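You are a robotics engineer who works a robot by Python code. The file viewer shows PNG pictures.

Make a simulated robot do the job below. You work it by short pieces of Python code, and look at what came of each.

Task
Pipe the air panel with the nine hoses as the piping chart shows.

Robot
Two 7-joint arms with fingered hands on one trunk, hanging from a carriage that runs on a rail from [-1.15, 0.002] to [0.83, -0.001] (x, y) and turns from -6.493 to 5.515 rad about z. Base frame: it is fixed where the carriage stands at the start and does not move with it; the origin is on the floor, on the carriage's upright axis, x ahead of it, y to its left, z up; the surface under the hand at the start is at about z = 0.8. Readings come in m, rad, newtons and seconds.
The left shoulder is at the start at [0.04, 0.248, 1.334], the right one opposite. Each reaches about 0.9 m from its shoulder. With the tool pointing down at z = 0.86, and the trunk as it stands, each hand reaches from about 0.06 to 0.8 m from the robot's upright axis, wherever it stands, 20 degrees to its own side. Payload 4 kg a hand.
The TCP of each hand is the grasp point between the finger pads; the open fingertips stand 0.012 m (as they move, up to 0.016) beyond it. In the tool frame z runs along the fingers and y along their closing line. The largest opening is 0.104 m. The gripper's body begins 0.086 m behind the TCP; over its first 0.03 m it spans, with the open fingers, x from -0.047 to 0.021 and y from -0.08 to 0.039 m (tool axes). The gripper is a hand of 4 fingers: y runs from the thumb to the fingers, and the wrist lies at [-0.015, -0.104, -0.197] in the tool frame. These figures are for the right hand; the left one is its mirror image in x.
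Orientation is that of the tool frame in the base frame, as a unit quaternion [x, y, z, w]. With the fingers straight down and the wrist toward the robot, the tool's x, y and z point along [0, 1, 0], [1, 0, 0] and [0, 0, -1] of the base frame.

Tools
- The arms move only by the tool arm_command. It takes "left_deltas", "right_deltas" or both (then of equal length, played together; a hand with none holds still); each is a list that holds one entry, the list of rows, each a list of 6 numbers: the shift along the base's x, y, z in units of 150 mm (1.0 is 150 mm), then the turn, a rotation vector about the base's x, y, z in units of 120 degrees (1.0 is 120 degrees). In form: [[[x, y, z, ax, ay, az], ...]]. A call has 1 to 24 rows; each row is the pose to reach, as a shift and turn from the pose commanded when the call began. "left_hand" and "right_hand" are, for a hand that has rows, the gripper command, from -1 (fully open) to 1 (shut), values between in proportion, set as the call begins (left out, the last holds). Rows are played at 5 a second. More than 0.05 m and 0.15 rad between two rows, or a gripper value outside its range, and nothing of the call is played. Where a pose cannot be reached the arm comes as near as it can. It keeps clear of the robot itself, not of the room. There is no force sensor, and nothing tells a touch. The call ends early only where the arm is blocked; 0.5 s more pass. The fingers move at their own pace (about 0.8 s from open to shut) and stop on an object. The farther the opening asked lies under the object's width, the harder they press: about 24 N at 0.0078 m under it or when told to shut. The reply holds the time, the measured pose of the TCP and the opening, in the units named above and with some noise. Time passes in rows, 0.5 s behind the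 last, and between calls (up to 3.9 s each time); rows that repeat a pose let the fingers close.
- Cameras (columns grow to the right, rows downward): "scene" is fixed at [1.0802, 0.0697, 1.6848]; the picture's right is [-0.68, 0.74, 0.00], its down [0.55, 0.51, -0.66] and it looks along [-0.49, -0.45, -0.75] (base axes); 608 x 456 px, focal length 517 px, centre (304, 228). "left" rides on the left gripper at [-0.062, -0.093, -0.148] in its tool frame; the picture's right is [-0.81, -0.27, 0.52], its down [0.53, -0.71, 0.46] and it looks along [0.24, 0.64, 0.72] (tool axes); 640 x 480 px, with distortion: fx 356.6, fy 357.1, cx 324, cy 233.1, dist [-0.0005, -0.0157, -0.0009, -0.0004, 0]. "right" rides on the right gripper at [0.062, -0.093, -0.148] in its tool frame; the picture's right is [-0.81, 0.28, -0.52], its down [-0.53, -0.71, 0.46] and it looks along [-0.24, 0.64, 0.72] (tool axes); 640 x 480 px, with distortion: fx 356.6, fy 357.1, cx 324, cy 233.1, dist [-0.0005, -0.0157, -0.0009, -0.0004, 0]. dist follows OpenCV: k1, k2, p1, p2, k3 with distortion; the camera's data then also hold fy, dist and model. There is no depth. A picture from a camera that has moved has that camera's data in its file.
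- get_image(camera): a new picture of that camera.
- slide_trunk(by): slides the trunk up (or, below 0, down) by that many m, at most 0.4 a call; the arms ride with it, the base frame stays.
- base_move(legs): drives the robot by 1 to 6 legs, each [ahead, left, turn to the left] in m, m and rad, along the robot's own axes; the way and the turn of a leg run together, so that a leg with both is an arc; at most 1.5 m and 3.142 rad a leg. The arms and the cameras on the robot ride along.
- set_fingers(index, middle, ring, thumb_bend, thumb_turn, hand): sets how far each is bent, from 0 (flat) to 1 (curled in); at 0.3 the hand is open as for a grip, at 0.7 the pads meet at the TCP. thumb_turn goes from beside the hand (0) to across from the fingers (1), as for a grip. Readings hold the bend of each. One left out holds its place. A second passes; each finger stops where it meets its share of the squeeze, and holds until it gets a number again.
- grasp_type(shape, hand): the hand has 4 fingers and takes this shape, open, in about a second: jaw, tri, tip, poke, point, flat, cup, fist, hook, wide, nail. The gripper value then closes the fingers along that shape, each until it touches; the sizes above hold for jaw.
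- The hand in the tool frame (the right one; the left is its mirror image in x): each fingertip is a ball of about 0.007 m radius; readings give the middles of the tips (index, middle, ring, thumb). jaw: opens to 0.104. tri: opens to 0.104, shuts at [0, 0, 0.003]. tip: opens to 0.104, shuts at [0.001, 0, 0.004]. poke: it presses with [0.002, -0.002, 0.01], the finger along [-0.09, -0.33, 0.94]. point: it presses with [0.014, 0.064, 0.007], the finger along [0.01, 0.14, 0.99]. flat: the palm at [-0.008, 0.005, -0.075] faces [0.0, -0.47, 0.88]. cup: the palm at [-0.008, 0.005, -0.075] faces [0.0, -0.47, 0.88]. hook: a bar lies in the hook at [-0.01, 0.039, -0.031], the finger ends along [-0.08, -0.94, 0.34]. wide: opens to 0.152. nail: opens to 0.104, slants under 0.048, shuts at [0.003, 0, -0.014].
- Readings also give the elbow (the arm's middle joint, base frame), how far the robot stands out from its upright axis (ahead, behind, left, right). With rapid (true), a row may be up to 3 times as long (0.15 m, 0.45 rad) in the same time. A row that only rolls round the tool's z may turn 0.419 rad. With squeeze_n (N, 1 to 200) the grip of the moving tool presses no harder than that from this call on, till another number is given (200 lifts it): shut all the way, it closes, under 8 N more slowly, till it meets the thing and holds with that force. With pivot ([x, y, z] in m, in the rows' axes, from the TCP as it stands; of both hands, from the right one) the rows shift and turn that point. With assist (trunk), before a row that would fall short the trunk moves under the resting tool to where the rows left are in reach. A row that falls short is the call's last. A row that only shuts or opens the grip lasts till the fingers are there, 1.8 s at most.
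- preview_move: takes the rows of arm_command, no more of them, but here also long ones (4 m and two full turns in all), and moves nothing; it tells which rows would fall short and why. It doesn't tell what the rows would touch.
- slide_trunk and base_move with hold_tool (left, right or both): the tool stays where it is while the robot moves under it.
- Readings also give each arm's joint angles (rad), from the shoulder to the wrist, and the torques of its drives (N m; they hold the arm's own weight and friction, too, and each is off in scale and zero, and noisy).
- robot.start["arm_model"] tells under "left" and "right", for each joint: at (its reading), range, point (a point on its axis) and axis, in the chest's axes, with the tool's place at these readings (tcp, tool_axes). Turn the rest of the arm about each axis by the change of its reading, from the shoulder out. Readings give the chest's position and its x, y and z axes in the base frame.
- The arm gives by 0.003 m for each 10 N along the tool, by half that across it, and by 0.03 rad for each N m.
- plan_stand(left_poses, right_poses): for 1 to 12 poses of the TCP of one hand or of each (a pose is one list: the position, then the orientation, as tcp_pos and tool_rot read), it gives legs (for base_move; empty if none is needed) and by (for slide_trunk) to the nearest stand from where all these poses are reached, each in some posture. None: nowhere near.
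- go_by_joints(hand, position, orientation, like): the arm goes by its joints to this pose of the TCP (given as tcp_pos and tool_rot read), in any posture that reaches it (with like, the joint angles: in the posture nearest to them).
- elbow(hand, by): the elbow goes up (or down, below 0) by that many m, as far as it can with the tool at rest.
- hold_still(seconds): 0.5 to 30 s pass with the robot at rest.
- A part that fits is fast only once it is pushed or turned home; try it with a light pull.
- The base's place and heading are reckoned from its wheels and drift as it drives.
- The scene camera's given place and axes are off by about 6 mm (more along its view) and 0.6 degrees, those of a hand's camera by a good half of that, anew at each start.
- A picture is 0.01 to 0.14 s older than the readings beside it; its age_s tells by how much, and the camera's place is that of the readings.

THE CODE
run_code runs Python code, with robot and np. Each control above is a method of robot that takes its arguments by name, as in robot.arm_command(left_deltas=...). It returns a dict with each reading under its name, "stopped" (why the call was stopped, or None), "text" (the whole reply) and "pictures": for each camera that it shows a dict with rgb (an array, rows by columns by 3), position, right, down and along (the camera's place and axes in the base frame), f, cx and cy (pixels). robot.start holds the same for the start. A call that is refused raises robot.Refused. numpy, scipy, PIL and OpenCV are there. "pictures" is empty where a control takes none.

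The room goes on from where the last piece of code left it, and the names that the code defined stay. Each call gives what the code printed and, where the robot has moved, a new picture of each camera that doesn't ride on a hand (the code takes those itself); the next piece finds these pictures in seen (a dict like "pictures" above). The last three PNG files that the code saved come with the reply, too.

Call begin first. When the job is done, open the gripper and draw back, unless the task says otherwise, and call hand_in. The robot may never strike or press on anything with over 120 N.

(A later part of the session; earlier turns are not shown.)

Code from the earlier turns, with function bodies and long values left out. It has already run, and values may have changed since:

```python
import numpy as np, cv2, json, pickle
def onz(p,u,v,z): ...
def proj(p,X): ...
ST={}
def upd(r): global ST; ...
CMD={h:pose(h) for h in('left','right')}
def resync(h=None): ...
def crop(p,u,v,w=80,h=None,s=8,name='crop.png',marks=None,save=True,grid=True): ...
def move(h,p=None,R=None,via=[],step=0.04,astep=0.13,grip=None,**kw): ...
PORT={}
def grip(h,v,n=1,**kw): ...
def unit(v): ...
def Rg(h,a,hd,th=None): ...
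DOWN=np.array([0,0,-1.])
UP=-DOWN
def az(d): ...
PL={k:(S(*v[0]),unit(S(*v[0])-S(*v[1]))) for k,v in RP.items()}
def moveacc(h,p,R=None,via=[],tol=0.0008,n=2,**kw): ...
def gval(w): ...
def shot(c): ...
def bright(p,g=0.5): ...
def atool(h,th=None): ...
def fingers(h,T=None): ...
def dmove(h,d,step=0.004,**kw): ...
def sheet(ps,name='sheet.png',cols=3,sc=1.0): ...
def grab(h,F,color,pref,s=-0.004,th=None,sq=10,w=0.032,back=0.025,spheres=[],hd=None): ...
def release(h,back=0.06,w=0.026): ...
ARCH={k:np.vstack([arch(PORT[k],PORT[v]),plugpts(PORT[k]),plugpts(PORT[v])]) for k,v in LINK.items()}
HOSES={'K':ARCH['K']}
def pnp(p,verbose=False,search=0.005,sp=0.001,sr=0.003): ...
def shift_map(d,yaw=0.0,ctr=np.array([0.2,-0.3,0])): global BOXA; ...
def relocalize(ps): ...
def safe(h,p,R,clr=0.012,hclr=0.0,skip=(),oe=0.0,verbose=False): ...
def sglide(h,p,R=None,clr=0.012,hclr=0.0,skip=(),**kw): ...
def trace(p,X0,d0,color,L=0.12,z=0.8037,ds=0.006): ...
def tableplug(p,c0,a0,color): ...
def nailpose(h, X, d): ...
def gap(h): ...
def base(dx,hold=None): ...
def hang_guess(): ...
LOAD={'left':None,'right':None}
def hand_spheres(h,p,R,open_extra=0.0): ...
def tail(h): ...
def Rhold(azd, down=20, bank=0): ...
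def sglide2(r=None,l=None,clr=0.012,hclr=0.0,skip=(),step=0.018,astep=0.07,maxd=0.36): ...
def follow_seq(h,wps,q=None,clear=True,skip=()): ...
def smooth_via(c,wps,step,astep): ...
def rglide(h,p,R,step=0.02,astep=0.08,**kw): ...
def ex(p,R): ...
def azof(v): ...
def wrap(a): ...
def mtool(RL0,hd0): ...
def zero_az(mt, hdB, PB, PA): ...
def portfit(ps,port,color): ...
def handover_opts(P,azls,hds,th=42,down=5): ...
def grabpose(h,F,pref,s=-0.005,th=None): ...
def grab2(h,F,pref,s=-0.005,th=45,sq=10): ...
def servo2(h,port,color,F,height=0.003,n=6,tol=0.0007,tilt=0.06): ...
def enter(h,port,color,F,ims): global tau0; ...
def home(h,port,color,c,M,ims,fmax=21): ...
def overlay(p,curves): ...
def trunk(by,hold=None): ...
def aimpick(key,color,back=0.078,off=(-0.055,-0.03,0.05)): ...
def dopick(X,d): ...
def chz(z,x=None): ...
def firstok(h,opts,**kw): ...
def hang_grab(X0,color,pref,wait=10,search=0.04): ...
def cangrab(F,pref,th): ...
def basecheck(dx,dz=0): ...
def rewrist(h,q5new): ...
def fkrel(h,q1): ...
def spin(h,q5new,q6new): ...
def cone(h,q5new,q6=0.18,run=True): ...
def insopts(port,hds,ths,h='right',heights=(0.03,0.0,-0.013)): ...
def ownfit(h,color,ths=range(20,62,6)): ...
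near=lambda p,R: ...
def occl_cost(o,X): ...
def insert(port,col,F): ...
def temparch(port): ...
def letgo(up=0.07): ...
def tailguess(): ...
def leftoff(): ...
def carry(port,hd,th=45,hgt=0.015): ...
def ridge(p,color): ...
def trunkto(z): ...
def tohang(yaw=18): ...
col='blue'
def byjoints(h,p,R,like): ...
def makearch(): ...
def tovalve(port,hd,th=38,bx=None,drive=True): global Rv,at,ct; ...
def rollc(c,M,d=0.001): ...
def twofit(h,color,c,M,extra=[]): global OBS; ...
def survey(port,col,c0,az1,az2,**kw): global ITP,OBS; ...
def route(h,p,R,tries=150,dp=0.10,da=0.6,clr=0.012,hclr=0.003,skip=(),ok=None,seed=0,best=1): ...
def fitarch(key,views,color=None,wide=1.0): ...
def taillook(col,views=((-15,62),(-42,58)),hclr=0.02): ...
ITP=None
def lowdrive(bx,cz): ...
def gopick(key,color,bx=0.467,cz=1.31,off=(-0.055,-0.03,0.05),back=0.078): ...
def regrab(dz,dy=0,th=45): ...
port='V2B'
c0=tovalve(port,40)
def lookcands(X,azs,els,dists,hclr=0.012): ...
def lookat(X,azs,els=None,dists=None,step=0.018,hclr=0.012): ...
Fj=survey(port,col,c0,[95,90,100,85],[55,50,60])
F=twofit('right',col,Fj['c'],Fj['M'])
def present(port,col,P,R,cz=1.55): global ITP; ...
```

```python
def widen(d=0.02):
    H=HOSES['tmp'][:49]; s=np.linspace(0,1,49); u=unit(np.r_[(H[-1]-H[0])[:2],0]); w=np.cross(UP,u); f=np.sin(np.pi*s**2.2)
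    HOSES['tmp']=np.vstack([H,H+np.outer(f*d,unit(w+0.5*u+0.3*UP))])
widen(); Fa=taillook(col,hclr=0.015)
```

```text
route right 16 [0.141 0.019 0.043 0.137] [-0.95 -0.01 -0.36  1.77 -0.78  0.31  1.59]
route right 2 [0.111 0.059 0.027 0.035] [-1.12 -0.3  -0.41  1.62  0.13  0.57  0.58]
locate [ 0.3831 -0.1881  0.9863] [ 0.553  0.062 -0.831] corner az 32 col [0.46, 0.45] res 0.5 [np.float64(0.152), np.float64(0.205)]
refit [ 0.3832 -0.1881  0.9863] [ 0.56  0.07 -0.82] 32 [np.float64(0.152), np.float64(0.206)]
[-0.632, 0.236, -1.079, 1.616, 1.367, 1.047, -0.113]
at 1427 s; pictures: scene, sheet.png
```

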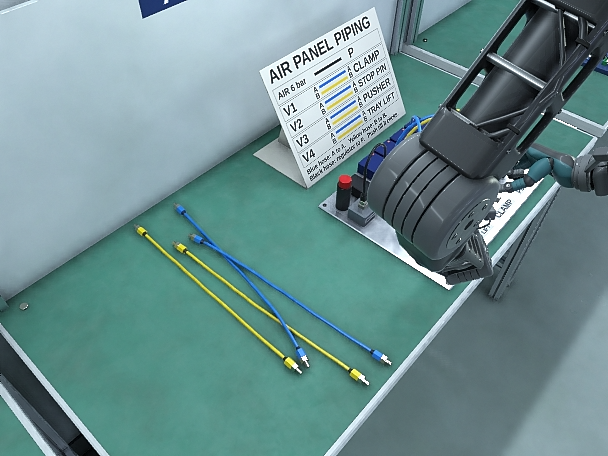

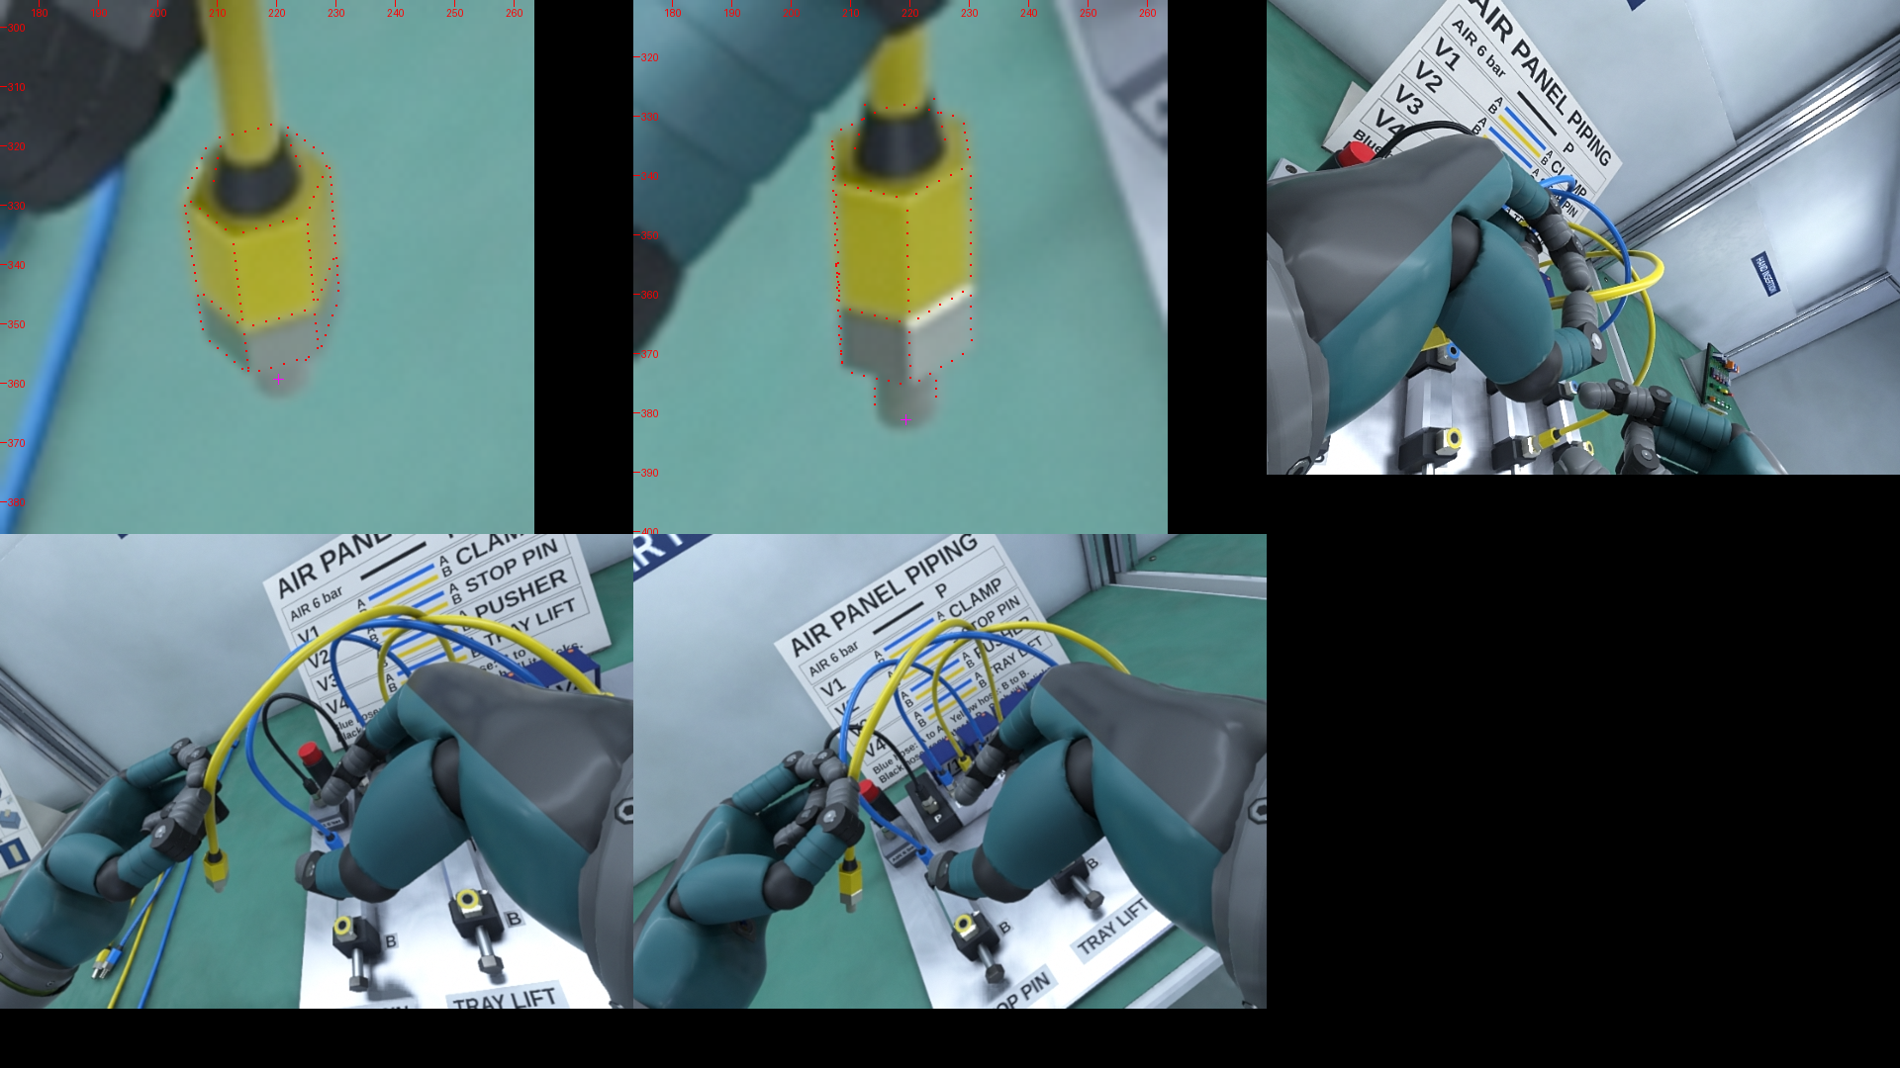

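```python
LOAD['left']=None
assert cangrab(Fa,-30,43)
ims=grab('right',Fa,col,-30,s=-0.004,th=43,spheres=fingers('left')); sheet(ims); print(ST['right_joint angles'])
HOSES.pop('tmp'); insopts('SB',range(-70,31,10),(43,))
```

```text
43 -38 (array([-0.36,  0.24, -1.15,  1.51,  1.58,  0.65,  0.18]), array([0.103, 0.042, 0.017, 0.594])) True 
grab shift [ 0.4  1.6 -0.9] col 0.38 [np.float64(0.11)]
closed 0.0087 [0.002  0.0091 0.0041] [ 0.0003 -0.0141  0.003 ] gap 23.3
[-0.4, 0.216, -1.098, 1.497, 1.518, 0.62, 0.195]
SB th 43 -70:10/61 -60:10/58 -50:10/56 -40:10/53 -30:10/48 -20:10/44 -10:10/41 0:10/34 10:10/28 20:10/16 30:10/-12
at 1432 s; pictures: scene, sheet.png
```

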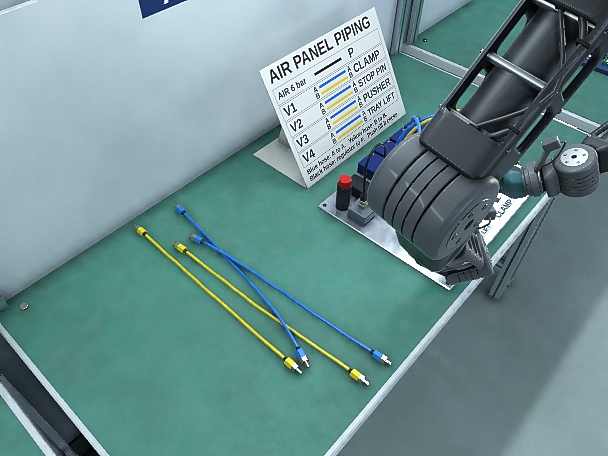

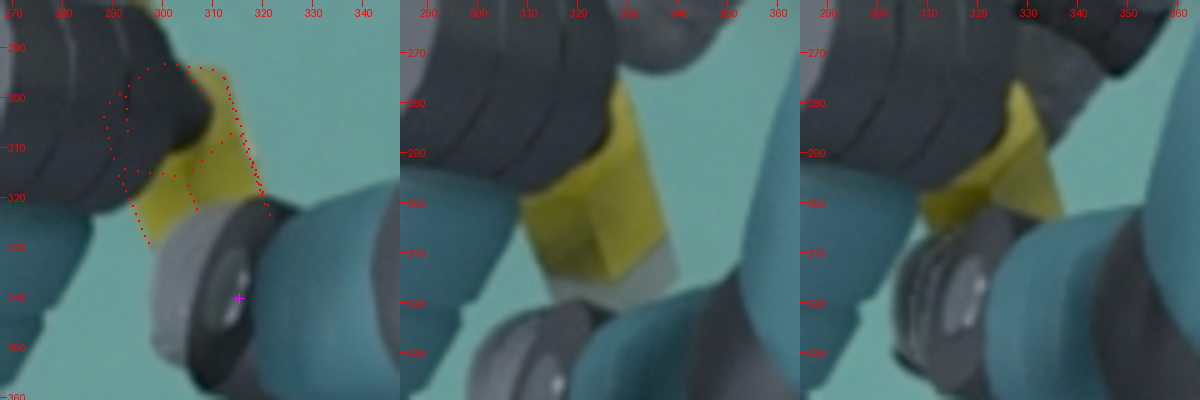

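```python
def regrab(dz,dl=0,th=45,wait=1.5):
    grip('right',gval(0.032),n=4); R=CMD['right'][1]; a=atool('right',th); dmove('right',R.apply(a*dz+np.array([a[2],0,-a[0]])*dl)); upd(robot.hold_still(seconds=wait))
    p0=shot('right'); grip('right',1.0,n=4,squeeze_n=10); p1=shot('right'); print('gap',gap('right'),np.array(ST['right_fingertips'])[[0,3]])
    return [crop(bright(x,0.7),325,300,80,80,5,save=False) for x in(p0,p1)]
sheet(regrab(0.0003,0.0016,43),cols=2)
```

```text
gap 23.7 [[ 0.0002  0.0118  0.004 ]
 [ 0.0003 -0.0117  0.0012]]
at 1438 s; pictures: scene, sheet.png
```

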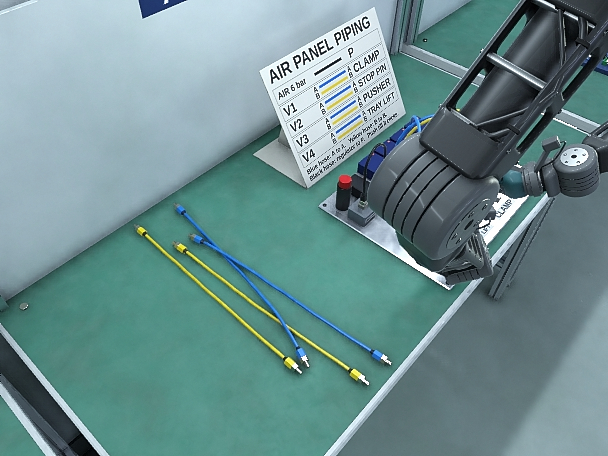

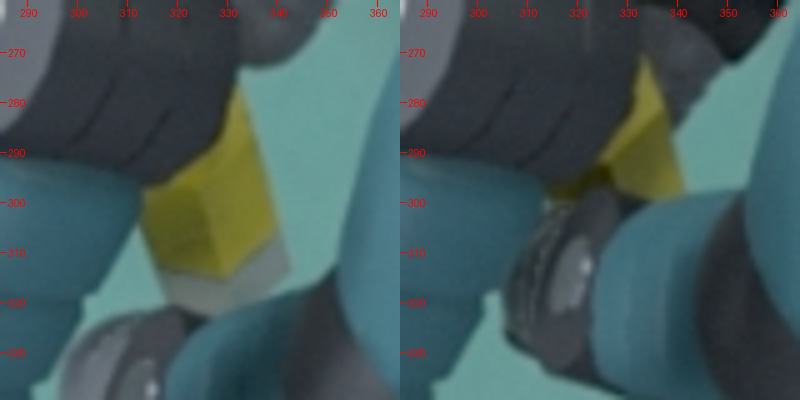

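```python
leftoff(); t,R=CMD['left']; sglide('left',t+[0.07,-0.0,0.02],None)
port='SB'; c0=carry(port,-12,43)
Fj=survey(port,col,c0,[-20,-10,-30],[30,22])
```

```text
right gap 24.2
route right 0 [0.078 0.039 0.111 0.627] [-0.38  0.25 -1.03  1.56  1.89  0.57 -0.79]
24.2 [-0.323, 0.201, -1.045, 1.374, 1.717, 0.55, -0.567]
route left 35 [0.027 0.058 0.086 0.165] [ 0.33  0.32 -1.65  0.2   0.29  1.28  1.74]
look (-10, 25, 0.24, (500, 400), -60, np.float64(0.0), np.float64(0.058)) 0.4 [ 0.428 -0.281  0.858]
pnp 3 d [-1.   1.3  0.6 -0.5  1.9 -2.4] rms 0.13
route left 0 [0.042 0.057 0.064 0.589] [ 0.04  0.6  -1.46  0.8   0.7   1.26  1.08]
look (30, 25, 0.24, (420, 370), -40, np.float64(0.0), np.float64(0.078)) 0.3 [ 0.43  -0.214  0.893]
pnp 2 d [-1.  -0.   0.4 -0.4 -0.6  0.1] rms 0.05
pnp 4 d [-0.7  0.8 -0.6  2.5 -0.1 -3.5] rms 0.07
[-1.4 -2.2 20.6] [ 0.045 -0.014 -0.999] [0.235 0.228 0.183] in tool [1.  1.3 1.8] [-0.65  0.01  0.76] 24.2 49.4
at 1458 s; pictures: scene, sheet.png
```

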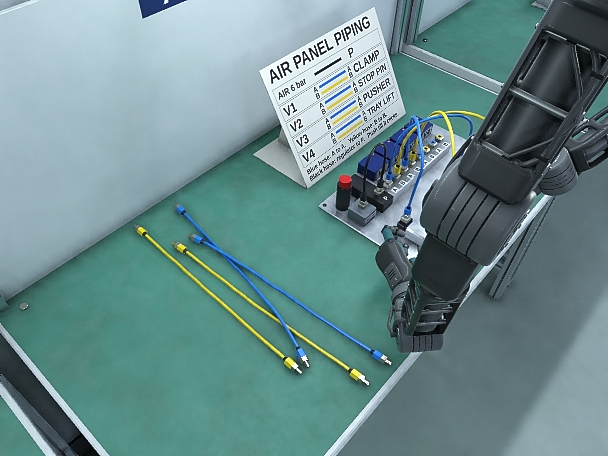

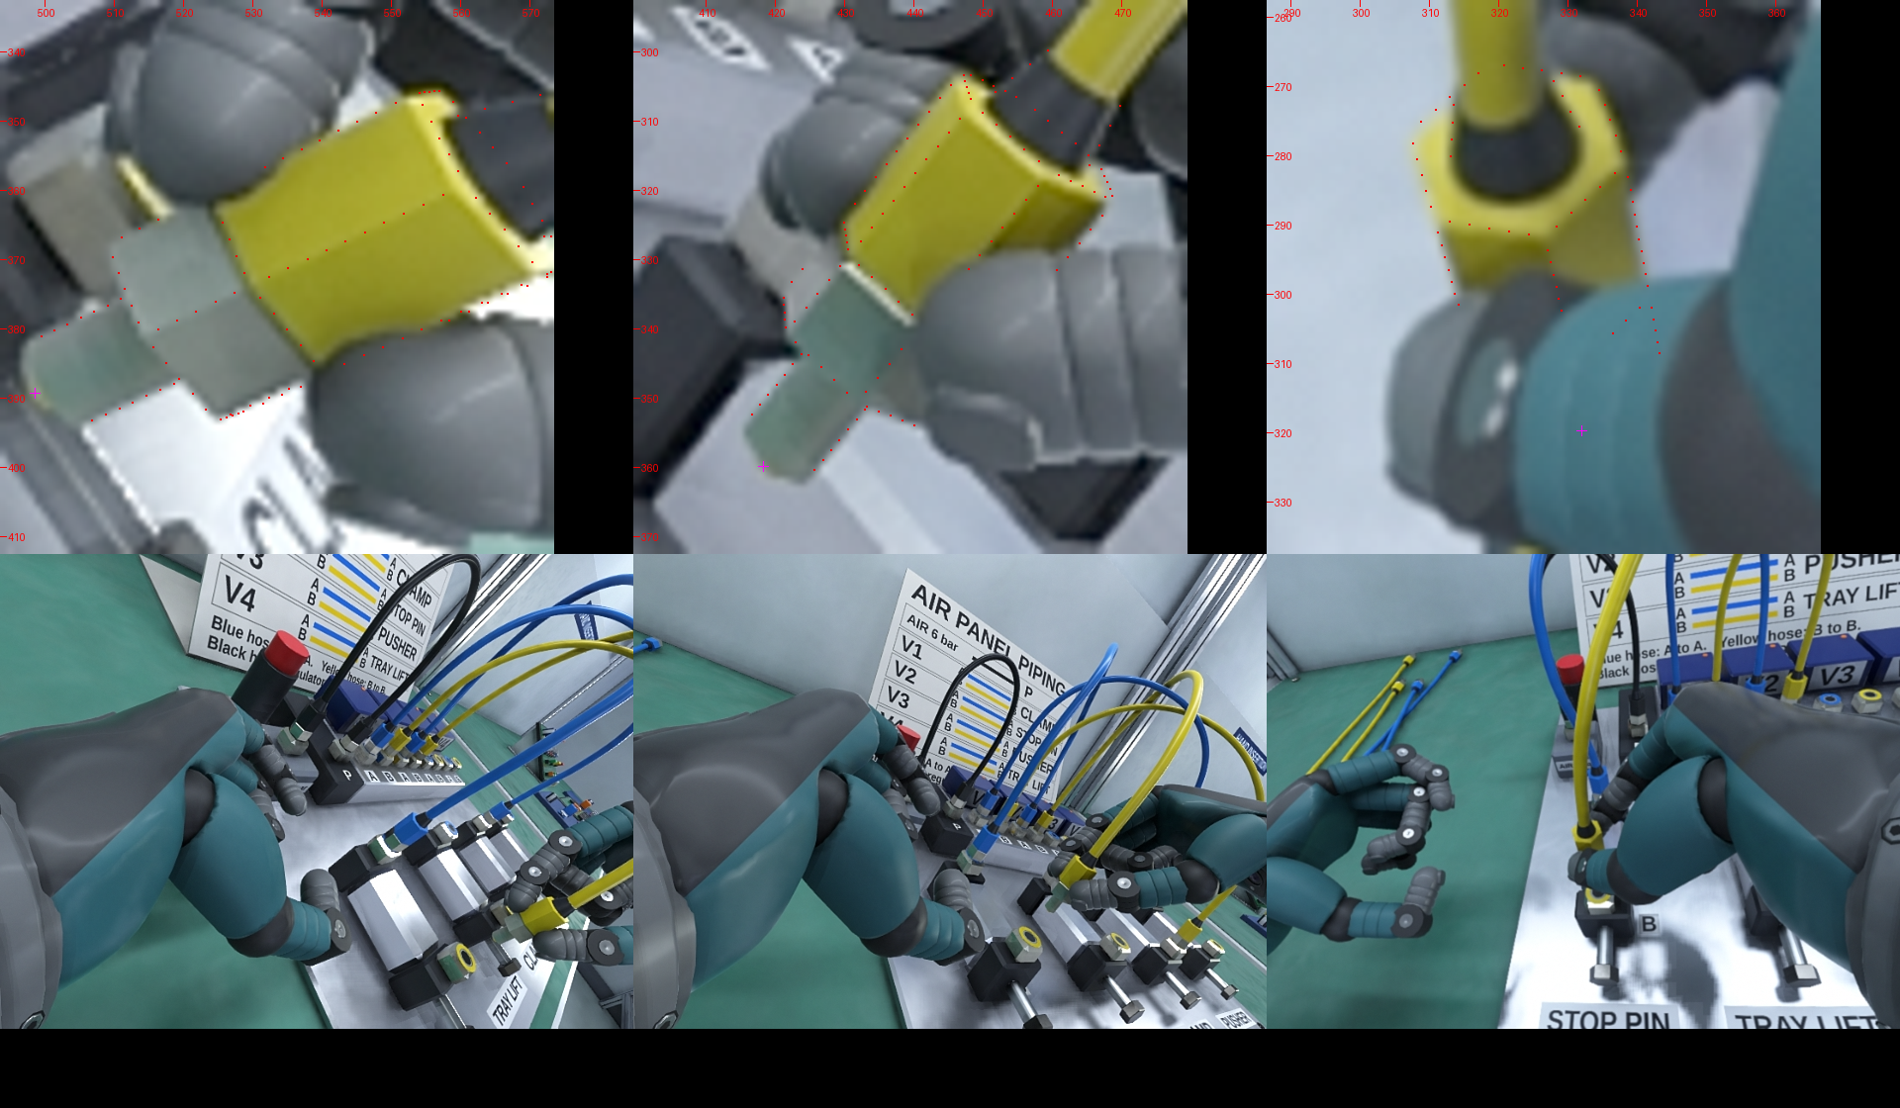

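```python
c,M,ok=insert(port,col,Fj)
```

```text
aligned [ 0.6 -0.   5.7] [-0.001 -0.028 -1.   ]
servo [ 0.3 -0.4  4.7] [ 0.001 -0.028 -1.   ] [0.203 0.193] in tool [1.4 1.1 1.9] [-0.64  0.03  0.77] 22.7
servo [ 0.7 -0.9  3.2] [ 0.007 -0.025 -1.   ] [0.199 0.19 ] in tool [1.1 1.5 2.7] [-0.64  0.03  0.77] 22.7
servo [-0.9 -0.4  3.5] [-0.    -0.026 -1.   ] [0.203 0.186] in tool [1.4 1.2 2. ] [-0.64  0.03  0.77] 22.7
servo [0.5 0.2 3.1] [ 0.012 -0.016 -1.   ] [0.205 0.19 ] in tool [1.5 1.4 2.5] [-0.63  0.02  0.77] 22.7
nom 2.0 depth 2.3 lat -0.1 a [ 0.04  0.02 -1.  ] F [-1.9  1.1  1.4] gap 24.2 sc 0.21
nom 4.0 depth 4.4 lat -0.0 a [ 0.04  0.   -1.  ] F [-0.9 -0.8  2.4] gap 23.3 sc 0.21
nom 7.0 depth 6.2 lat -0.4 a [ 0.05 -0.01 -1.  ] F [-1.4 -1.   6. ] gap 23.3 sc 0.20
home depth 7.9 a [ 0.03  0.03 -1.  ] F [-1.4 -1.4  8.5] gap 21.4 sc 0.20
home depth 8.6 a [ 0.    0.08 -1.  ] F [-1.5  0.3 11. ] gap 21.7 sc 0.21
home depth 9.8 a [ 0.03  0.02 -1.  ] F [-2.7  3.6 16.5] gap 21.8 sc 0.19
home depth 13.6 a [ 0.05  0.01 -1.  ] F [-1.   1.4 12.3] gap 22.3 sc 0.20
pull [ 4.9 -4.  -8. ] depth 14.2
holds True
at 1469 s; pictures: scene, sheet.png
```

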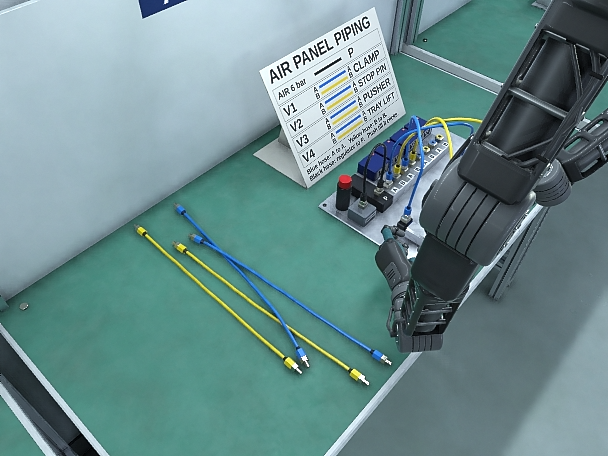

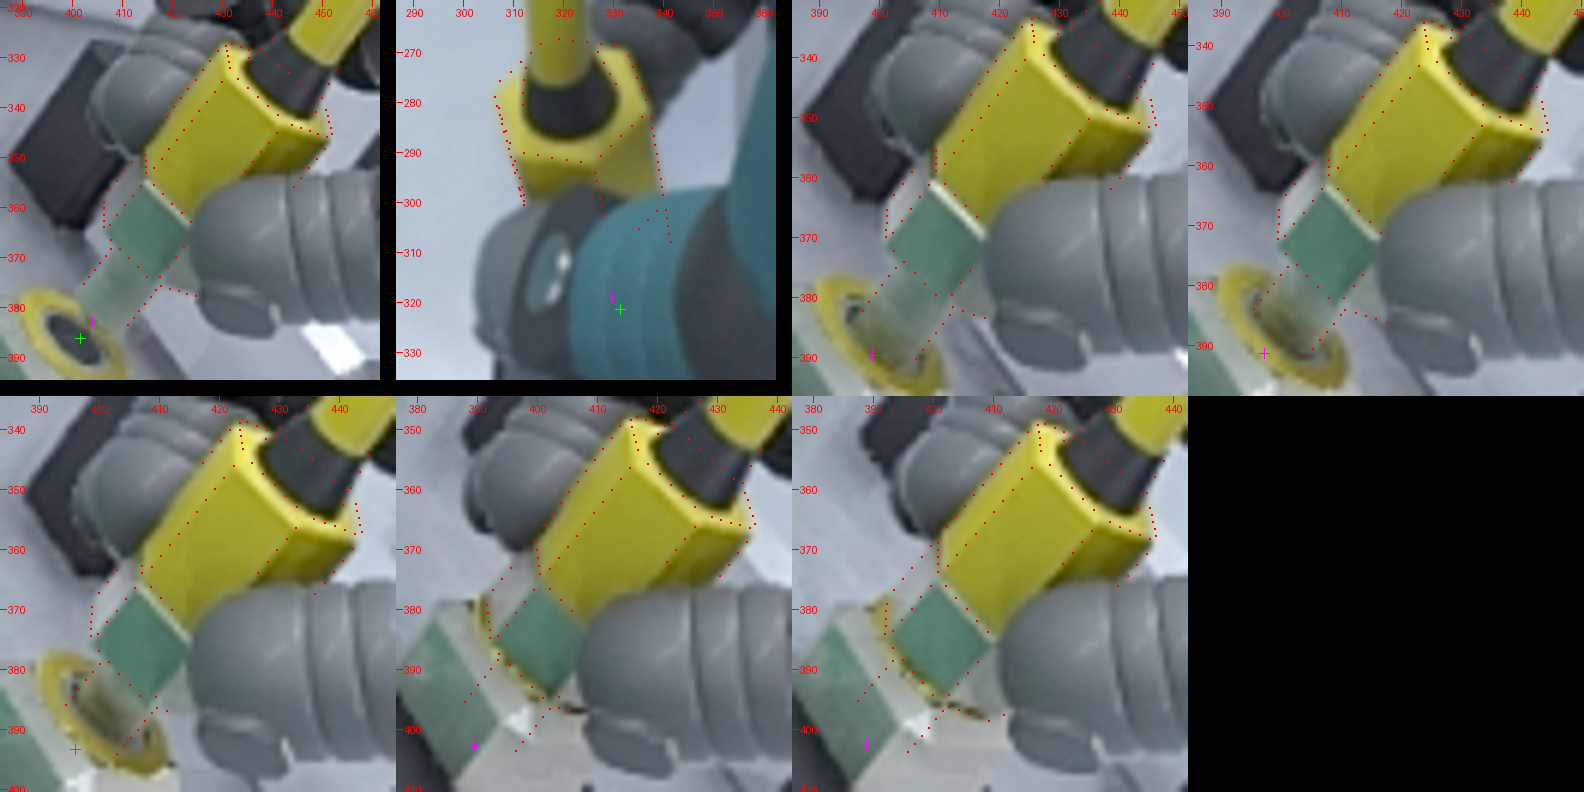

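```python
def finish(key,dr=(0.0,0.05,0.04),dl=(0.07,0.02,0.08)):
    global ITP
    release('right',back=0.05); grip('right',gval(0.032),squeeze_n=10); ITP=None
    HOSES[key]=ARCH[key].copy(); a0=pnp(shot('left'))
    t,R=CMD['right']; rglide('right',t+dr,R,step=0.015,hclr=0.01,dp=0.03,da=0.2)
    t,R=CMD['left']; rglide('left',t+dl,R,hclr=0.01,dp=0.03,da=0.2)
    vs=[a0,pnp(shot('left')),pnp(shot('right')),shot('scene')]; ks=[k for k in HOSES if k[0]=='V']
    for k in ks: fitarch(k,vs,wide=2)
    sheet([overlay(x,[HOSES[k] for k in ks]) for x in vs],cols=2)
finish('V2B')
insopts('TA',range(-90,1,10),(35,45,55)); insopts('TB',range(-90,1,10),(45,)); insopts('V3A',range(20,71,10),(38,))
```

```text
route right 0 [0.07  0.03  0.108 0.662] [-0.49  0.35 -1.06  1.66  1.81  0.65 -0.76]
route left 0 [0.088 0.09  0.133 0.761] [-0.    0.97 -1.47  1.23  0.75  1.23  1.01]
V1A [-52.  27. -33.   8. -20.  -7.] 1001
V1B [-19.   4.  -1.  -3. -10.  -8.] 1125
V2A [ -5.  -4.  13.  -7. -17.  -8.] 686
V2B [10. -1.  6.  6. -0.  8.] 667
TA th 35 -90:10/-2 -80:10/-9 -70:10/-14 -60:10/-10 -50:10/-12 -40:10/-13 -30:10/-11 -20:10/-22 -10:10/-36 0:10/-27
TA th 45 -90:10/3 -80:10/2 -70:10/-7 -60:10/-11 -50:10/-8 -40:10/-11 -30:10/-19 -20:10/-28 -10:10/-30 0:10/-14
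TA th 55 -90:10/11 -80:10/12 -70:10/4 -60:10/-6 -50:10/-9 -40:10/-8 -30:10/-16 -20:10/-31 -10:10/-21 0:10/-12
TB th 45 -90:10/56 -80:10/49 -70:10/40 -60:10/29 -50:10/19 -40:10/10 -30:10/-2 -20:10/-6 -10:10/-15 0:10/-11
V3A th 38 20:2/18 30:2/15 40:2/12 50:3/9 60:4/7 70:4/4
at 1476 s; pictures: scene, sheet.png
```

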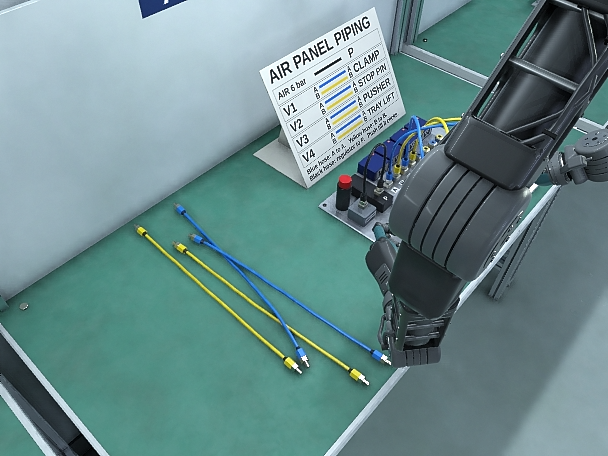

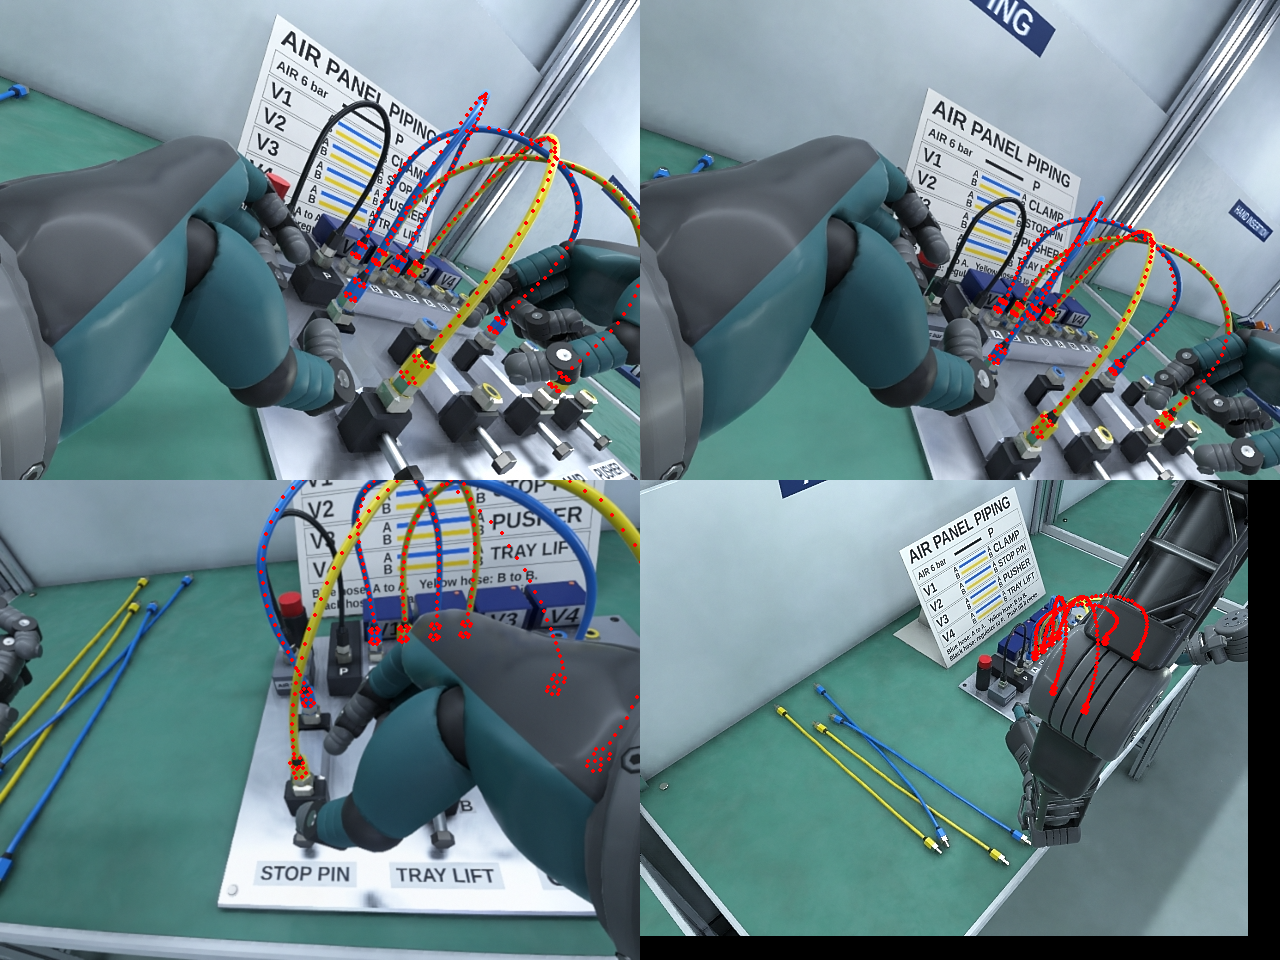

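```python
col='blue'; Xp,dp=gopick('b3',col,bx=0.50,cz=1.24,off=(-0.055,-0.01,0.06))
a=shot('left'); u,v=proj(a,np.array([0.668,-0.55,0.805])); sheet([crop(bright(a,0.8),u,v,160,120,6,save=False)],cols=1,name='x.png')
```

```text
route right 86 [0.123 0.023 0.191 0.062] [ 1.05  1.35 -0.95  2.27  1.61 -0.59  1.16]
PREVIEW FAIL right hand would fall short: row 15 (row 15: joint 3 at its end (1 is at the shoulder); short by 0.016 m and 0.035 rad; another posture of the arm reaches the last pose; with assist the robot looks for a place from which the rows are in reach)
right fingertips at the last pose, as now bent (base frame): [[0.128, -0.492, 1.477], [0.078, -0.47, 1.497], [0.062, -0.467, 1.487], [0.123, -0.445, 1.478]]
Traceback (most recent call last):
  File "code187", line 8, in gopick
    rglide('right',[x0-0.12,-0.47,1.17+z0-cz],Rg('right',DOWN,az(5),58),step=0.03,astep=0.12,hclr=0.02,tries=400,dp=0.15)
    ~~~~~~^^^^^^^^^^^^^^^^^^^^^^^^^^^^^^^^^^^^^^^^^^^^^^^^^^^^^^^^^^^^^^^^^^^^^^^^^^^^^^^^^^^^^^^^^^^^^^^^^^^^^^^^^^^^^^^
  File "code101", line 26, in rglide
    for w in route(h,p,R,**kw): glide(**{h:w},step=step,astep=astep,verbose=False)
                                ~~~~~^^^^^^^^^^^^^^^^^^^^^^^^^^^^^^^^^^^^^^^^^^^^^
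  File "code32", line 11, in glide
    return go({h:smooth(*CMD[h],*v,n) for h,v in tg.items()},verbose=verbose)
  File "code9", line 12, in go
    print('PREVIEW FAIL',t); raise RuntimeError('preview')
                             ^^^^^^^^^^^^^^^^^^^^^^^^^^^^^
RuntimeError: preview
at 1479 s; pictures: scene
```

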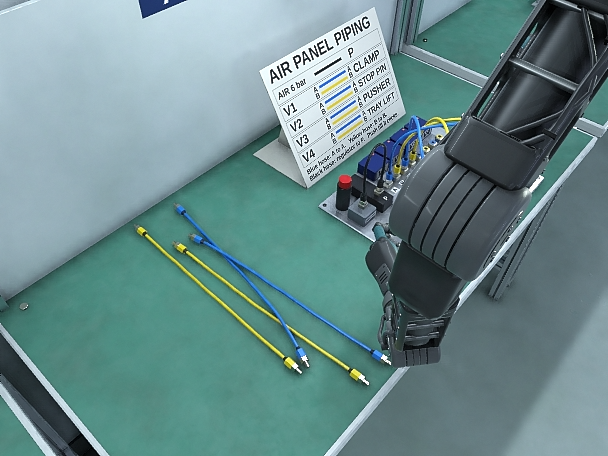

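```python
print(CMD['right'][0],ST['right_joint angles'])
def park(cz):
    x0=ST['chest position'][0]; z0=ST['chest position'][2]; p=np.array([x0-0.12,-0.47,1.17+z0-cz]); R=Rg('right',DOWN,az(5),58)
    if CMD['right'][0][2]<1.2:
        rglide('right',[x0-0.05,-0.36,1.25],Rg('right',DOWN,az(0),40),step=0.03,astep=0.12,hclr=0.02,tries=400,dp=0.15)
    try: rglide('right',p,R,step=0.03,astep=0.12,hclr=0.03,tries=3)
    except RuntimeError: byjoints('right',p,R,[0.3,1.4,-0.5,2.2,1.6,-0.4,0.8])
def gopick(key,color,bx=0.467,cz=1.31,off=(-0.055,-0.03,0.05),back=0.078):
    park(cz); x0=ST['chest position'][0]; z0=ST['chest position'][2]
    c0,a0=PL[key+'f']; pn,Rn=nailpose('left',c0-back*a0,-a0)
    rglide('left',[max(0.55,pn[0]-(bx-x0)),-0.46,0.95+z0-cz],Rn,step=0.03,astep=0.12,hclr=0.02,tries=300)
    lowdrive(bx,cz)
    X,d,im=aimpick(key,color,back=back,off=off); sheet([im],cols=1); return X,d
assert CMD['right'][0][2]>1.2
Xp,dp=gopick('b3',col,bx=0.50,cz=1.24,off=(-0.055,-0.01,0.06))
a=shot('left'); u,v=proj(a,np.array([0.668,-0.55,0.805])); sheet([crop(bright(a,0.8),u,v,160,120,6,save=False)],cols=1,name='x.png')
```

```text
[ 0.1606 -0.2037  1.1549] [0.12, 1.126, -1.449, 1.92, 0.555, 0.904, 0.911]
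Traceback (most recent call last):
  File "code206", line 14, in <module>
    assert CMD['right'][0][2]>1.2
           ^^^^^^^^^^^^^^^^^^^^^^
AssertionError
at 1479 s; pictures: none, as the robot has not moved
```

```python
Xp,dp=gopick('b3',col,bx=0.50,cz=1.24,off=(-0.055,-0.01,0.06))
a=shot('left'); u,v=proj(a,np.array([0.668,-0.55,0.805])); sheet([crop(bright(a,0.8),u,v,160,120,6,save=False)],cols=1,name='x.png')
```

```text
Traceback (most recent call last):
  File "code206", line 9, in gopick
    park(cz); x0=ST['chest position'][0]; z0=ST['chest position'][2]
    ~~~~^^^^
  File "code206", line 5, in park
    rglide('right',[x0-0.05,-0.36,1.25],Rg('right',DOWN,az(0),40),step=0.03,astep=0.12,hclr=0.02,tries=400,dp=0.15)
    ~~~~~~^^^^^^^^^^^^^^^^^^^^^^^^^^^^^^^^^^^^^^^^^^^^^^^^^^^^^^^^^^^^^^^^^^^^^^^^^^^^^^^^^^^^^^^^^^^^^^^^^^^^^^^^^
  File "code101", line 26, in rglide
    for w in route(h,p,R,**kw): glide(**{h:w},step=step,astep=astep,verbose=False)
             ~~~~~^^^^^^^^^^^^
  File "code177", line 18, in route
    raise RuntimeError(f'no route {why}')
RuntimeError: no route {'ik': 400}
at 1479 s; pictures: none, as the robot has not moved
```

```python
def park(cz):
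    x0=ST['chest position'][0]; z0=ST['chest position'][2]; p=np.array([x0-0.12,-0.47,1.17+z0-cz]); R=Rg('right',DOWN,az(5),58)
    if CMD['right'][0][2]<1.2:
        rglide('right',[x0+0.0,-0.48,1.24],Rg('right',DOWN,az(0),55),step=0.03,astep=0.12,hclr=0.02,tries=400,dp=0.12)
    try: rglide('right',p,R,step=0.03,astep=0.12,hclr=0.03,tries=3)
    except RuntimeError: byjoints('right',p,R,[0.3,1.4,-0.5,2.2,1.6,-0.4,0.8])
Xp,dp=gopick('b3',col,bx=0.50,cz=1.24,off=(-0.055,-0.01,0.06))
a=shot('left'); u,v=proj(a,np.array([0.668,-0.55,0.805])); sheet([crop(bright(a,0.8),u,v,160,120,6,save=False)],cols=1,name='x.png')
```

```text
route right 0 [0.249 0.11  0.36  0.354] [ 0.04  0.36 -0.43  2.07  0.65 -0.87  0.88]
route right 0 [0.249 0.256 0.377 0.228] [ 0.39  0.74 -0.08  2.27  1.31 -1.21  1.07]
route left 0 [0.164 0.134 0.377 0.733] [ 1.17  1.21 -1.33  1.72 -1.1   1.26  1.8 ]
trunk [0.2416, -0.0016, 1.2398] None
base [0.5027, 0.0, 1.2382] [0.5031, 0.0026, -1.558]
[ 0.8084 -0.4577  0.9495] [1.274, 1.22, -1.456, 1.724, -1.052, 1.236, 1.78] [1.0452, -0.1649, 1.2004] [ 0.3813 -0.4672  1.166 ] [0.372, 0.672, -0.049, 2.281, 1.271, -1.271, 1.051]
plug [ 0.6489 -0.7003  0.8069] [-0.11 -0.99  0.  ] [np.float64(0.178)] pinch [ 0.6575 -0.6228  0.8037] [0.13 0.99 0.  ] width [6.4 6.4 6.4 6.5 6.5 6.4 6.4 6.4 6.4 6.3 6.3 6.3 6.1 6.1 6.2]
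at 1504 s; pictures: scene, sheet.png, x.png
```

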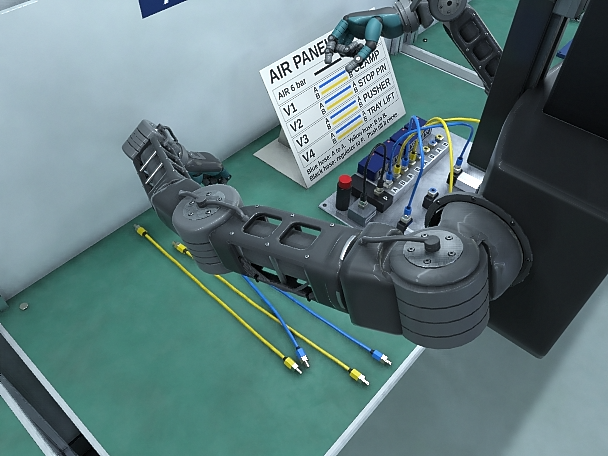

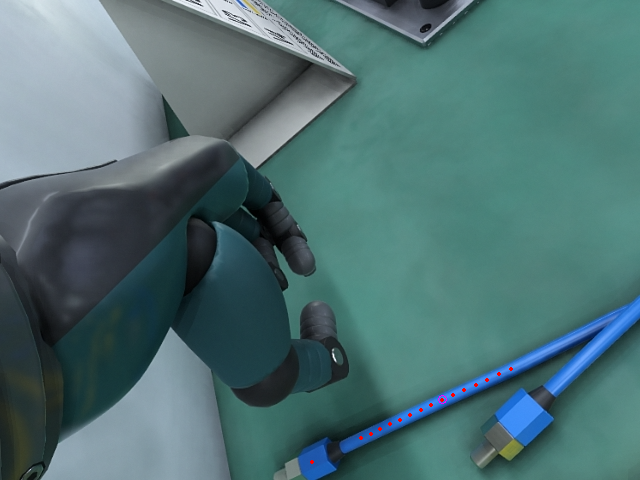

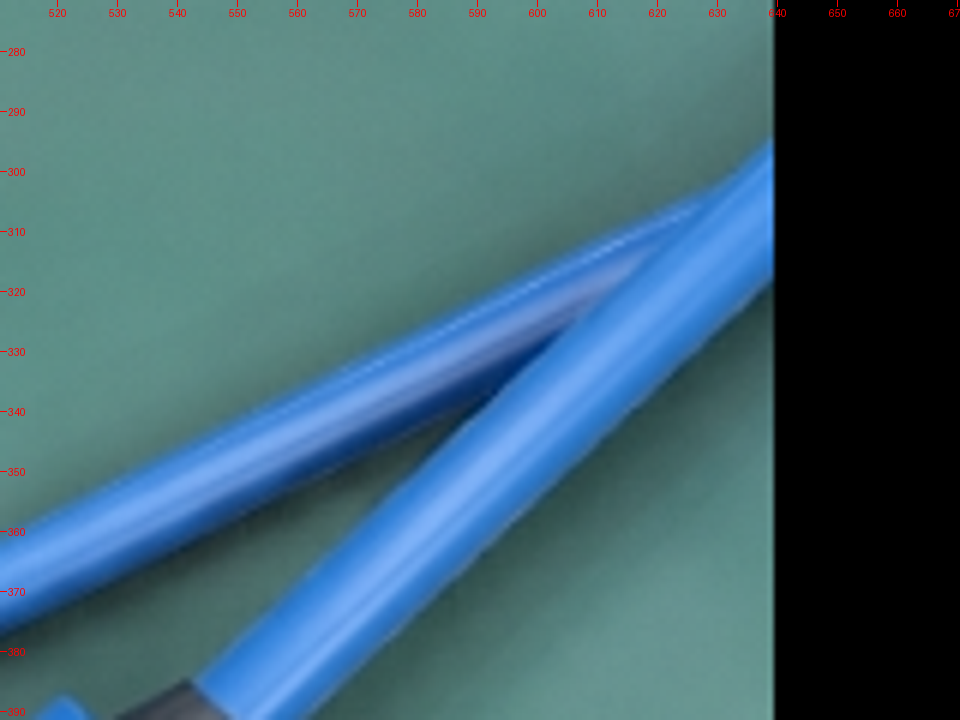

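```python
t,R=CMD['left']; sglide('left',t+[0.03,0.10,0.01],None); a1=shot('left')
sglide('left',t+[0.05,0.26,0.02],None); a2=shot('left')
u,v=proj(a1,np.array([0.672,-0.525,0.805])); u2,v2=proj(a2,np.array([0.705,-0.33,0.805]))
sheet([a1,crop(bright(a1,0.8),u,v,160,120,4,save=False),a2,crop(bright(a2,0.8),u2,v2,160,120,4,save=False)],cols=2)
```

```text
at 1508 s; pictures: scene, sheet.png
```

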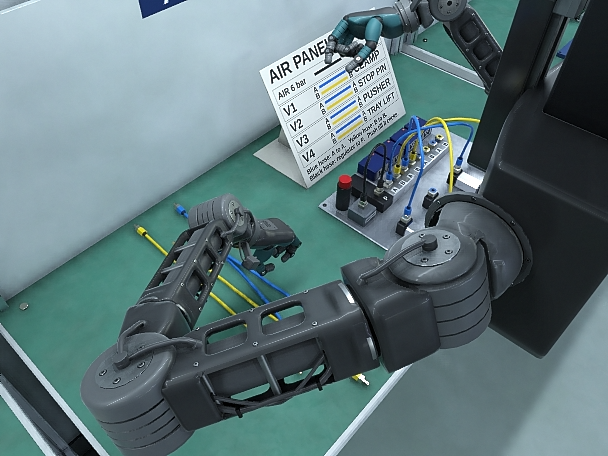

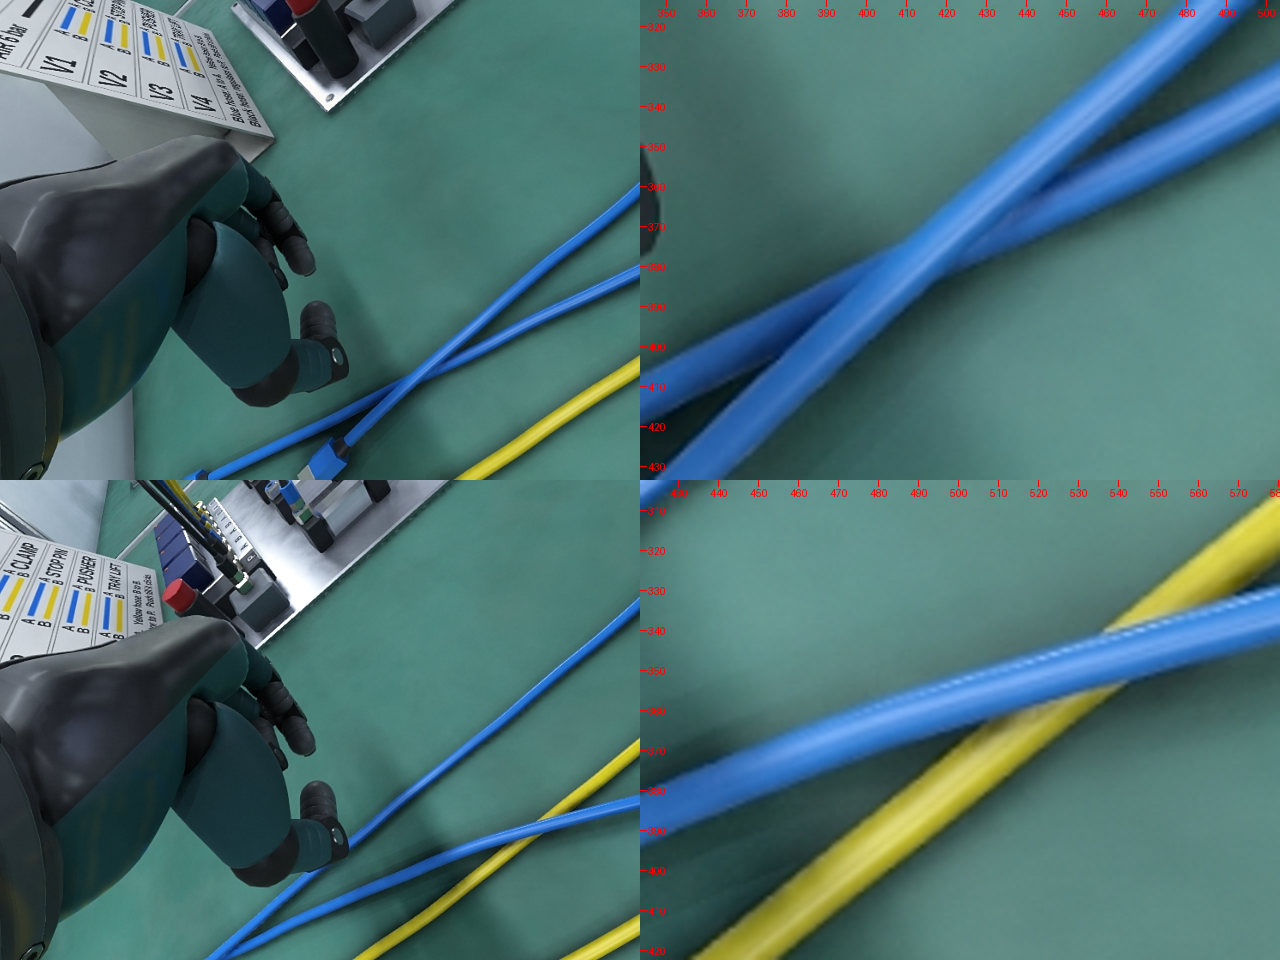

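```python
Xc=onz(a1,416.5,375.5,0.8101); Xa=onz(a1,394,398,0.8098); Xb=onz(a1,456.5,340.5,0.8095); dp=unit(np.r_[(Xb-Xa)[:2],0])
Fp=tableplug(a,*PL['b4f'],'blue'); print(Xc,Xa,Xb,dp,Fp['c'],Fp['a'].round(2),np.linalg.norm(Xc-Fp['c']))
# second view of the same centre line to check its height
for z in (0.8037,0.807,0.810,0.813):
    P1=onz(a1,394,398,z); P2=onz(a1,456.5,340.5,z); print(z,proj(a,P1).round(1),proj(a2,P2).round(1))
sheet([overlay(a,[[Xa,Xc]]),overlay(a1,[[Xa,Xc,Xb]]),overlay(a2,[[Xa,Xc,Xb]])])
```

```text
[ 0.6717 -0.528   0.8101] [ 0.6747 -0.5451  0.8098] [ 0.6682 -0.4999  0.8095] [-0.1433  0.9897  0.    ] [ 0.6814 -0.6003  0.807 ] [ 0.17 -0.98 -0.05] 0.07298597501808415
0.8037 [606.9 338.4] [245.7 452.2]
0.807 [611.3 337.1] [242.9 453.6]
0.81 [615.5 335.8] [240.3 455. ]
0.813 [619.8 334.5] [237.7 456.4]
at 1508 s; pictures: sheet.png
```

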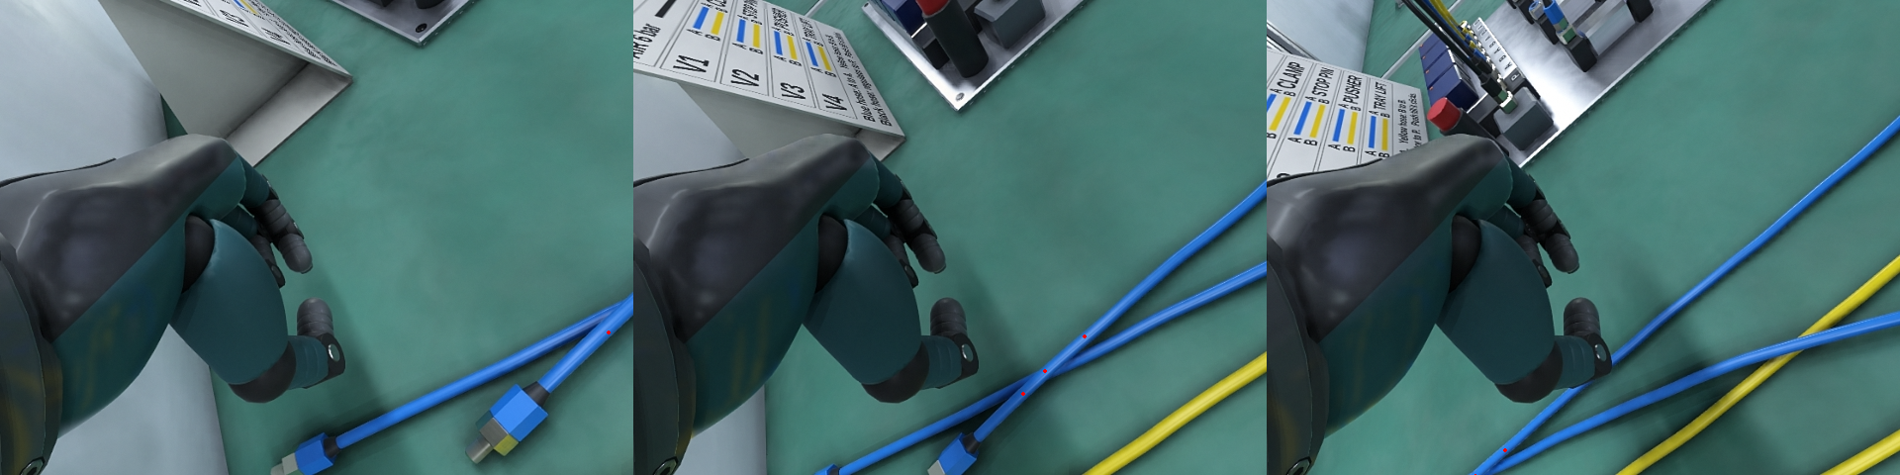

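```python
def dopick(X,d,dz=0):
    pn,Rn=nailpose('left',X,d); pn=pn+[0,0,dz]
    sglide('left',pn+[0,0,0.04],Rn)
    moveacc('left',pn+[0,0,0.012],Rn,step=0.015); p0=shot('left')
    move('left',pn,Rn,step=0.005,verbose=False); p1=shot('left')
    grip('left',1.0,n=3,squeeze_n=5); print('closed gap',gap('left')); p2=shot('left')
    move('left',pn+[0,0,0.04],Rn,step=0.008,verbose=False); print('lifted gap',gap('left')); p3=shot('left')
    return [crop(bright(x,0.7),310,300,120,120,3,save=False) for x in(p0,p1,p2,p3)]+[p3]
ims=dopick(Xc+0.008*dp,dp,0.006); sheet(ims[:4],cols=4); sheet(ims[4:],name='x.png')
```

```text
left at [ 0.6693 -0.5227  0.8102] err [-0.8 -0.5 -0. ] aerr [ 0. -2. -2.] q [ 1.14  0.81 -1.58  1.49 -1.28  0.8   2.11]
closed gap 16.3
lifted gap 16.3
at 1517 s; pictures: scene, sheet.png, x.png
```

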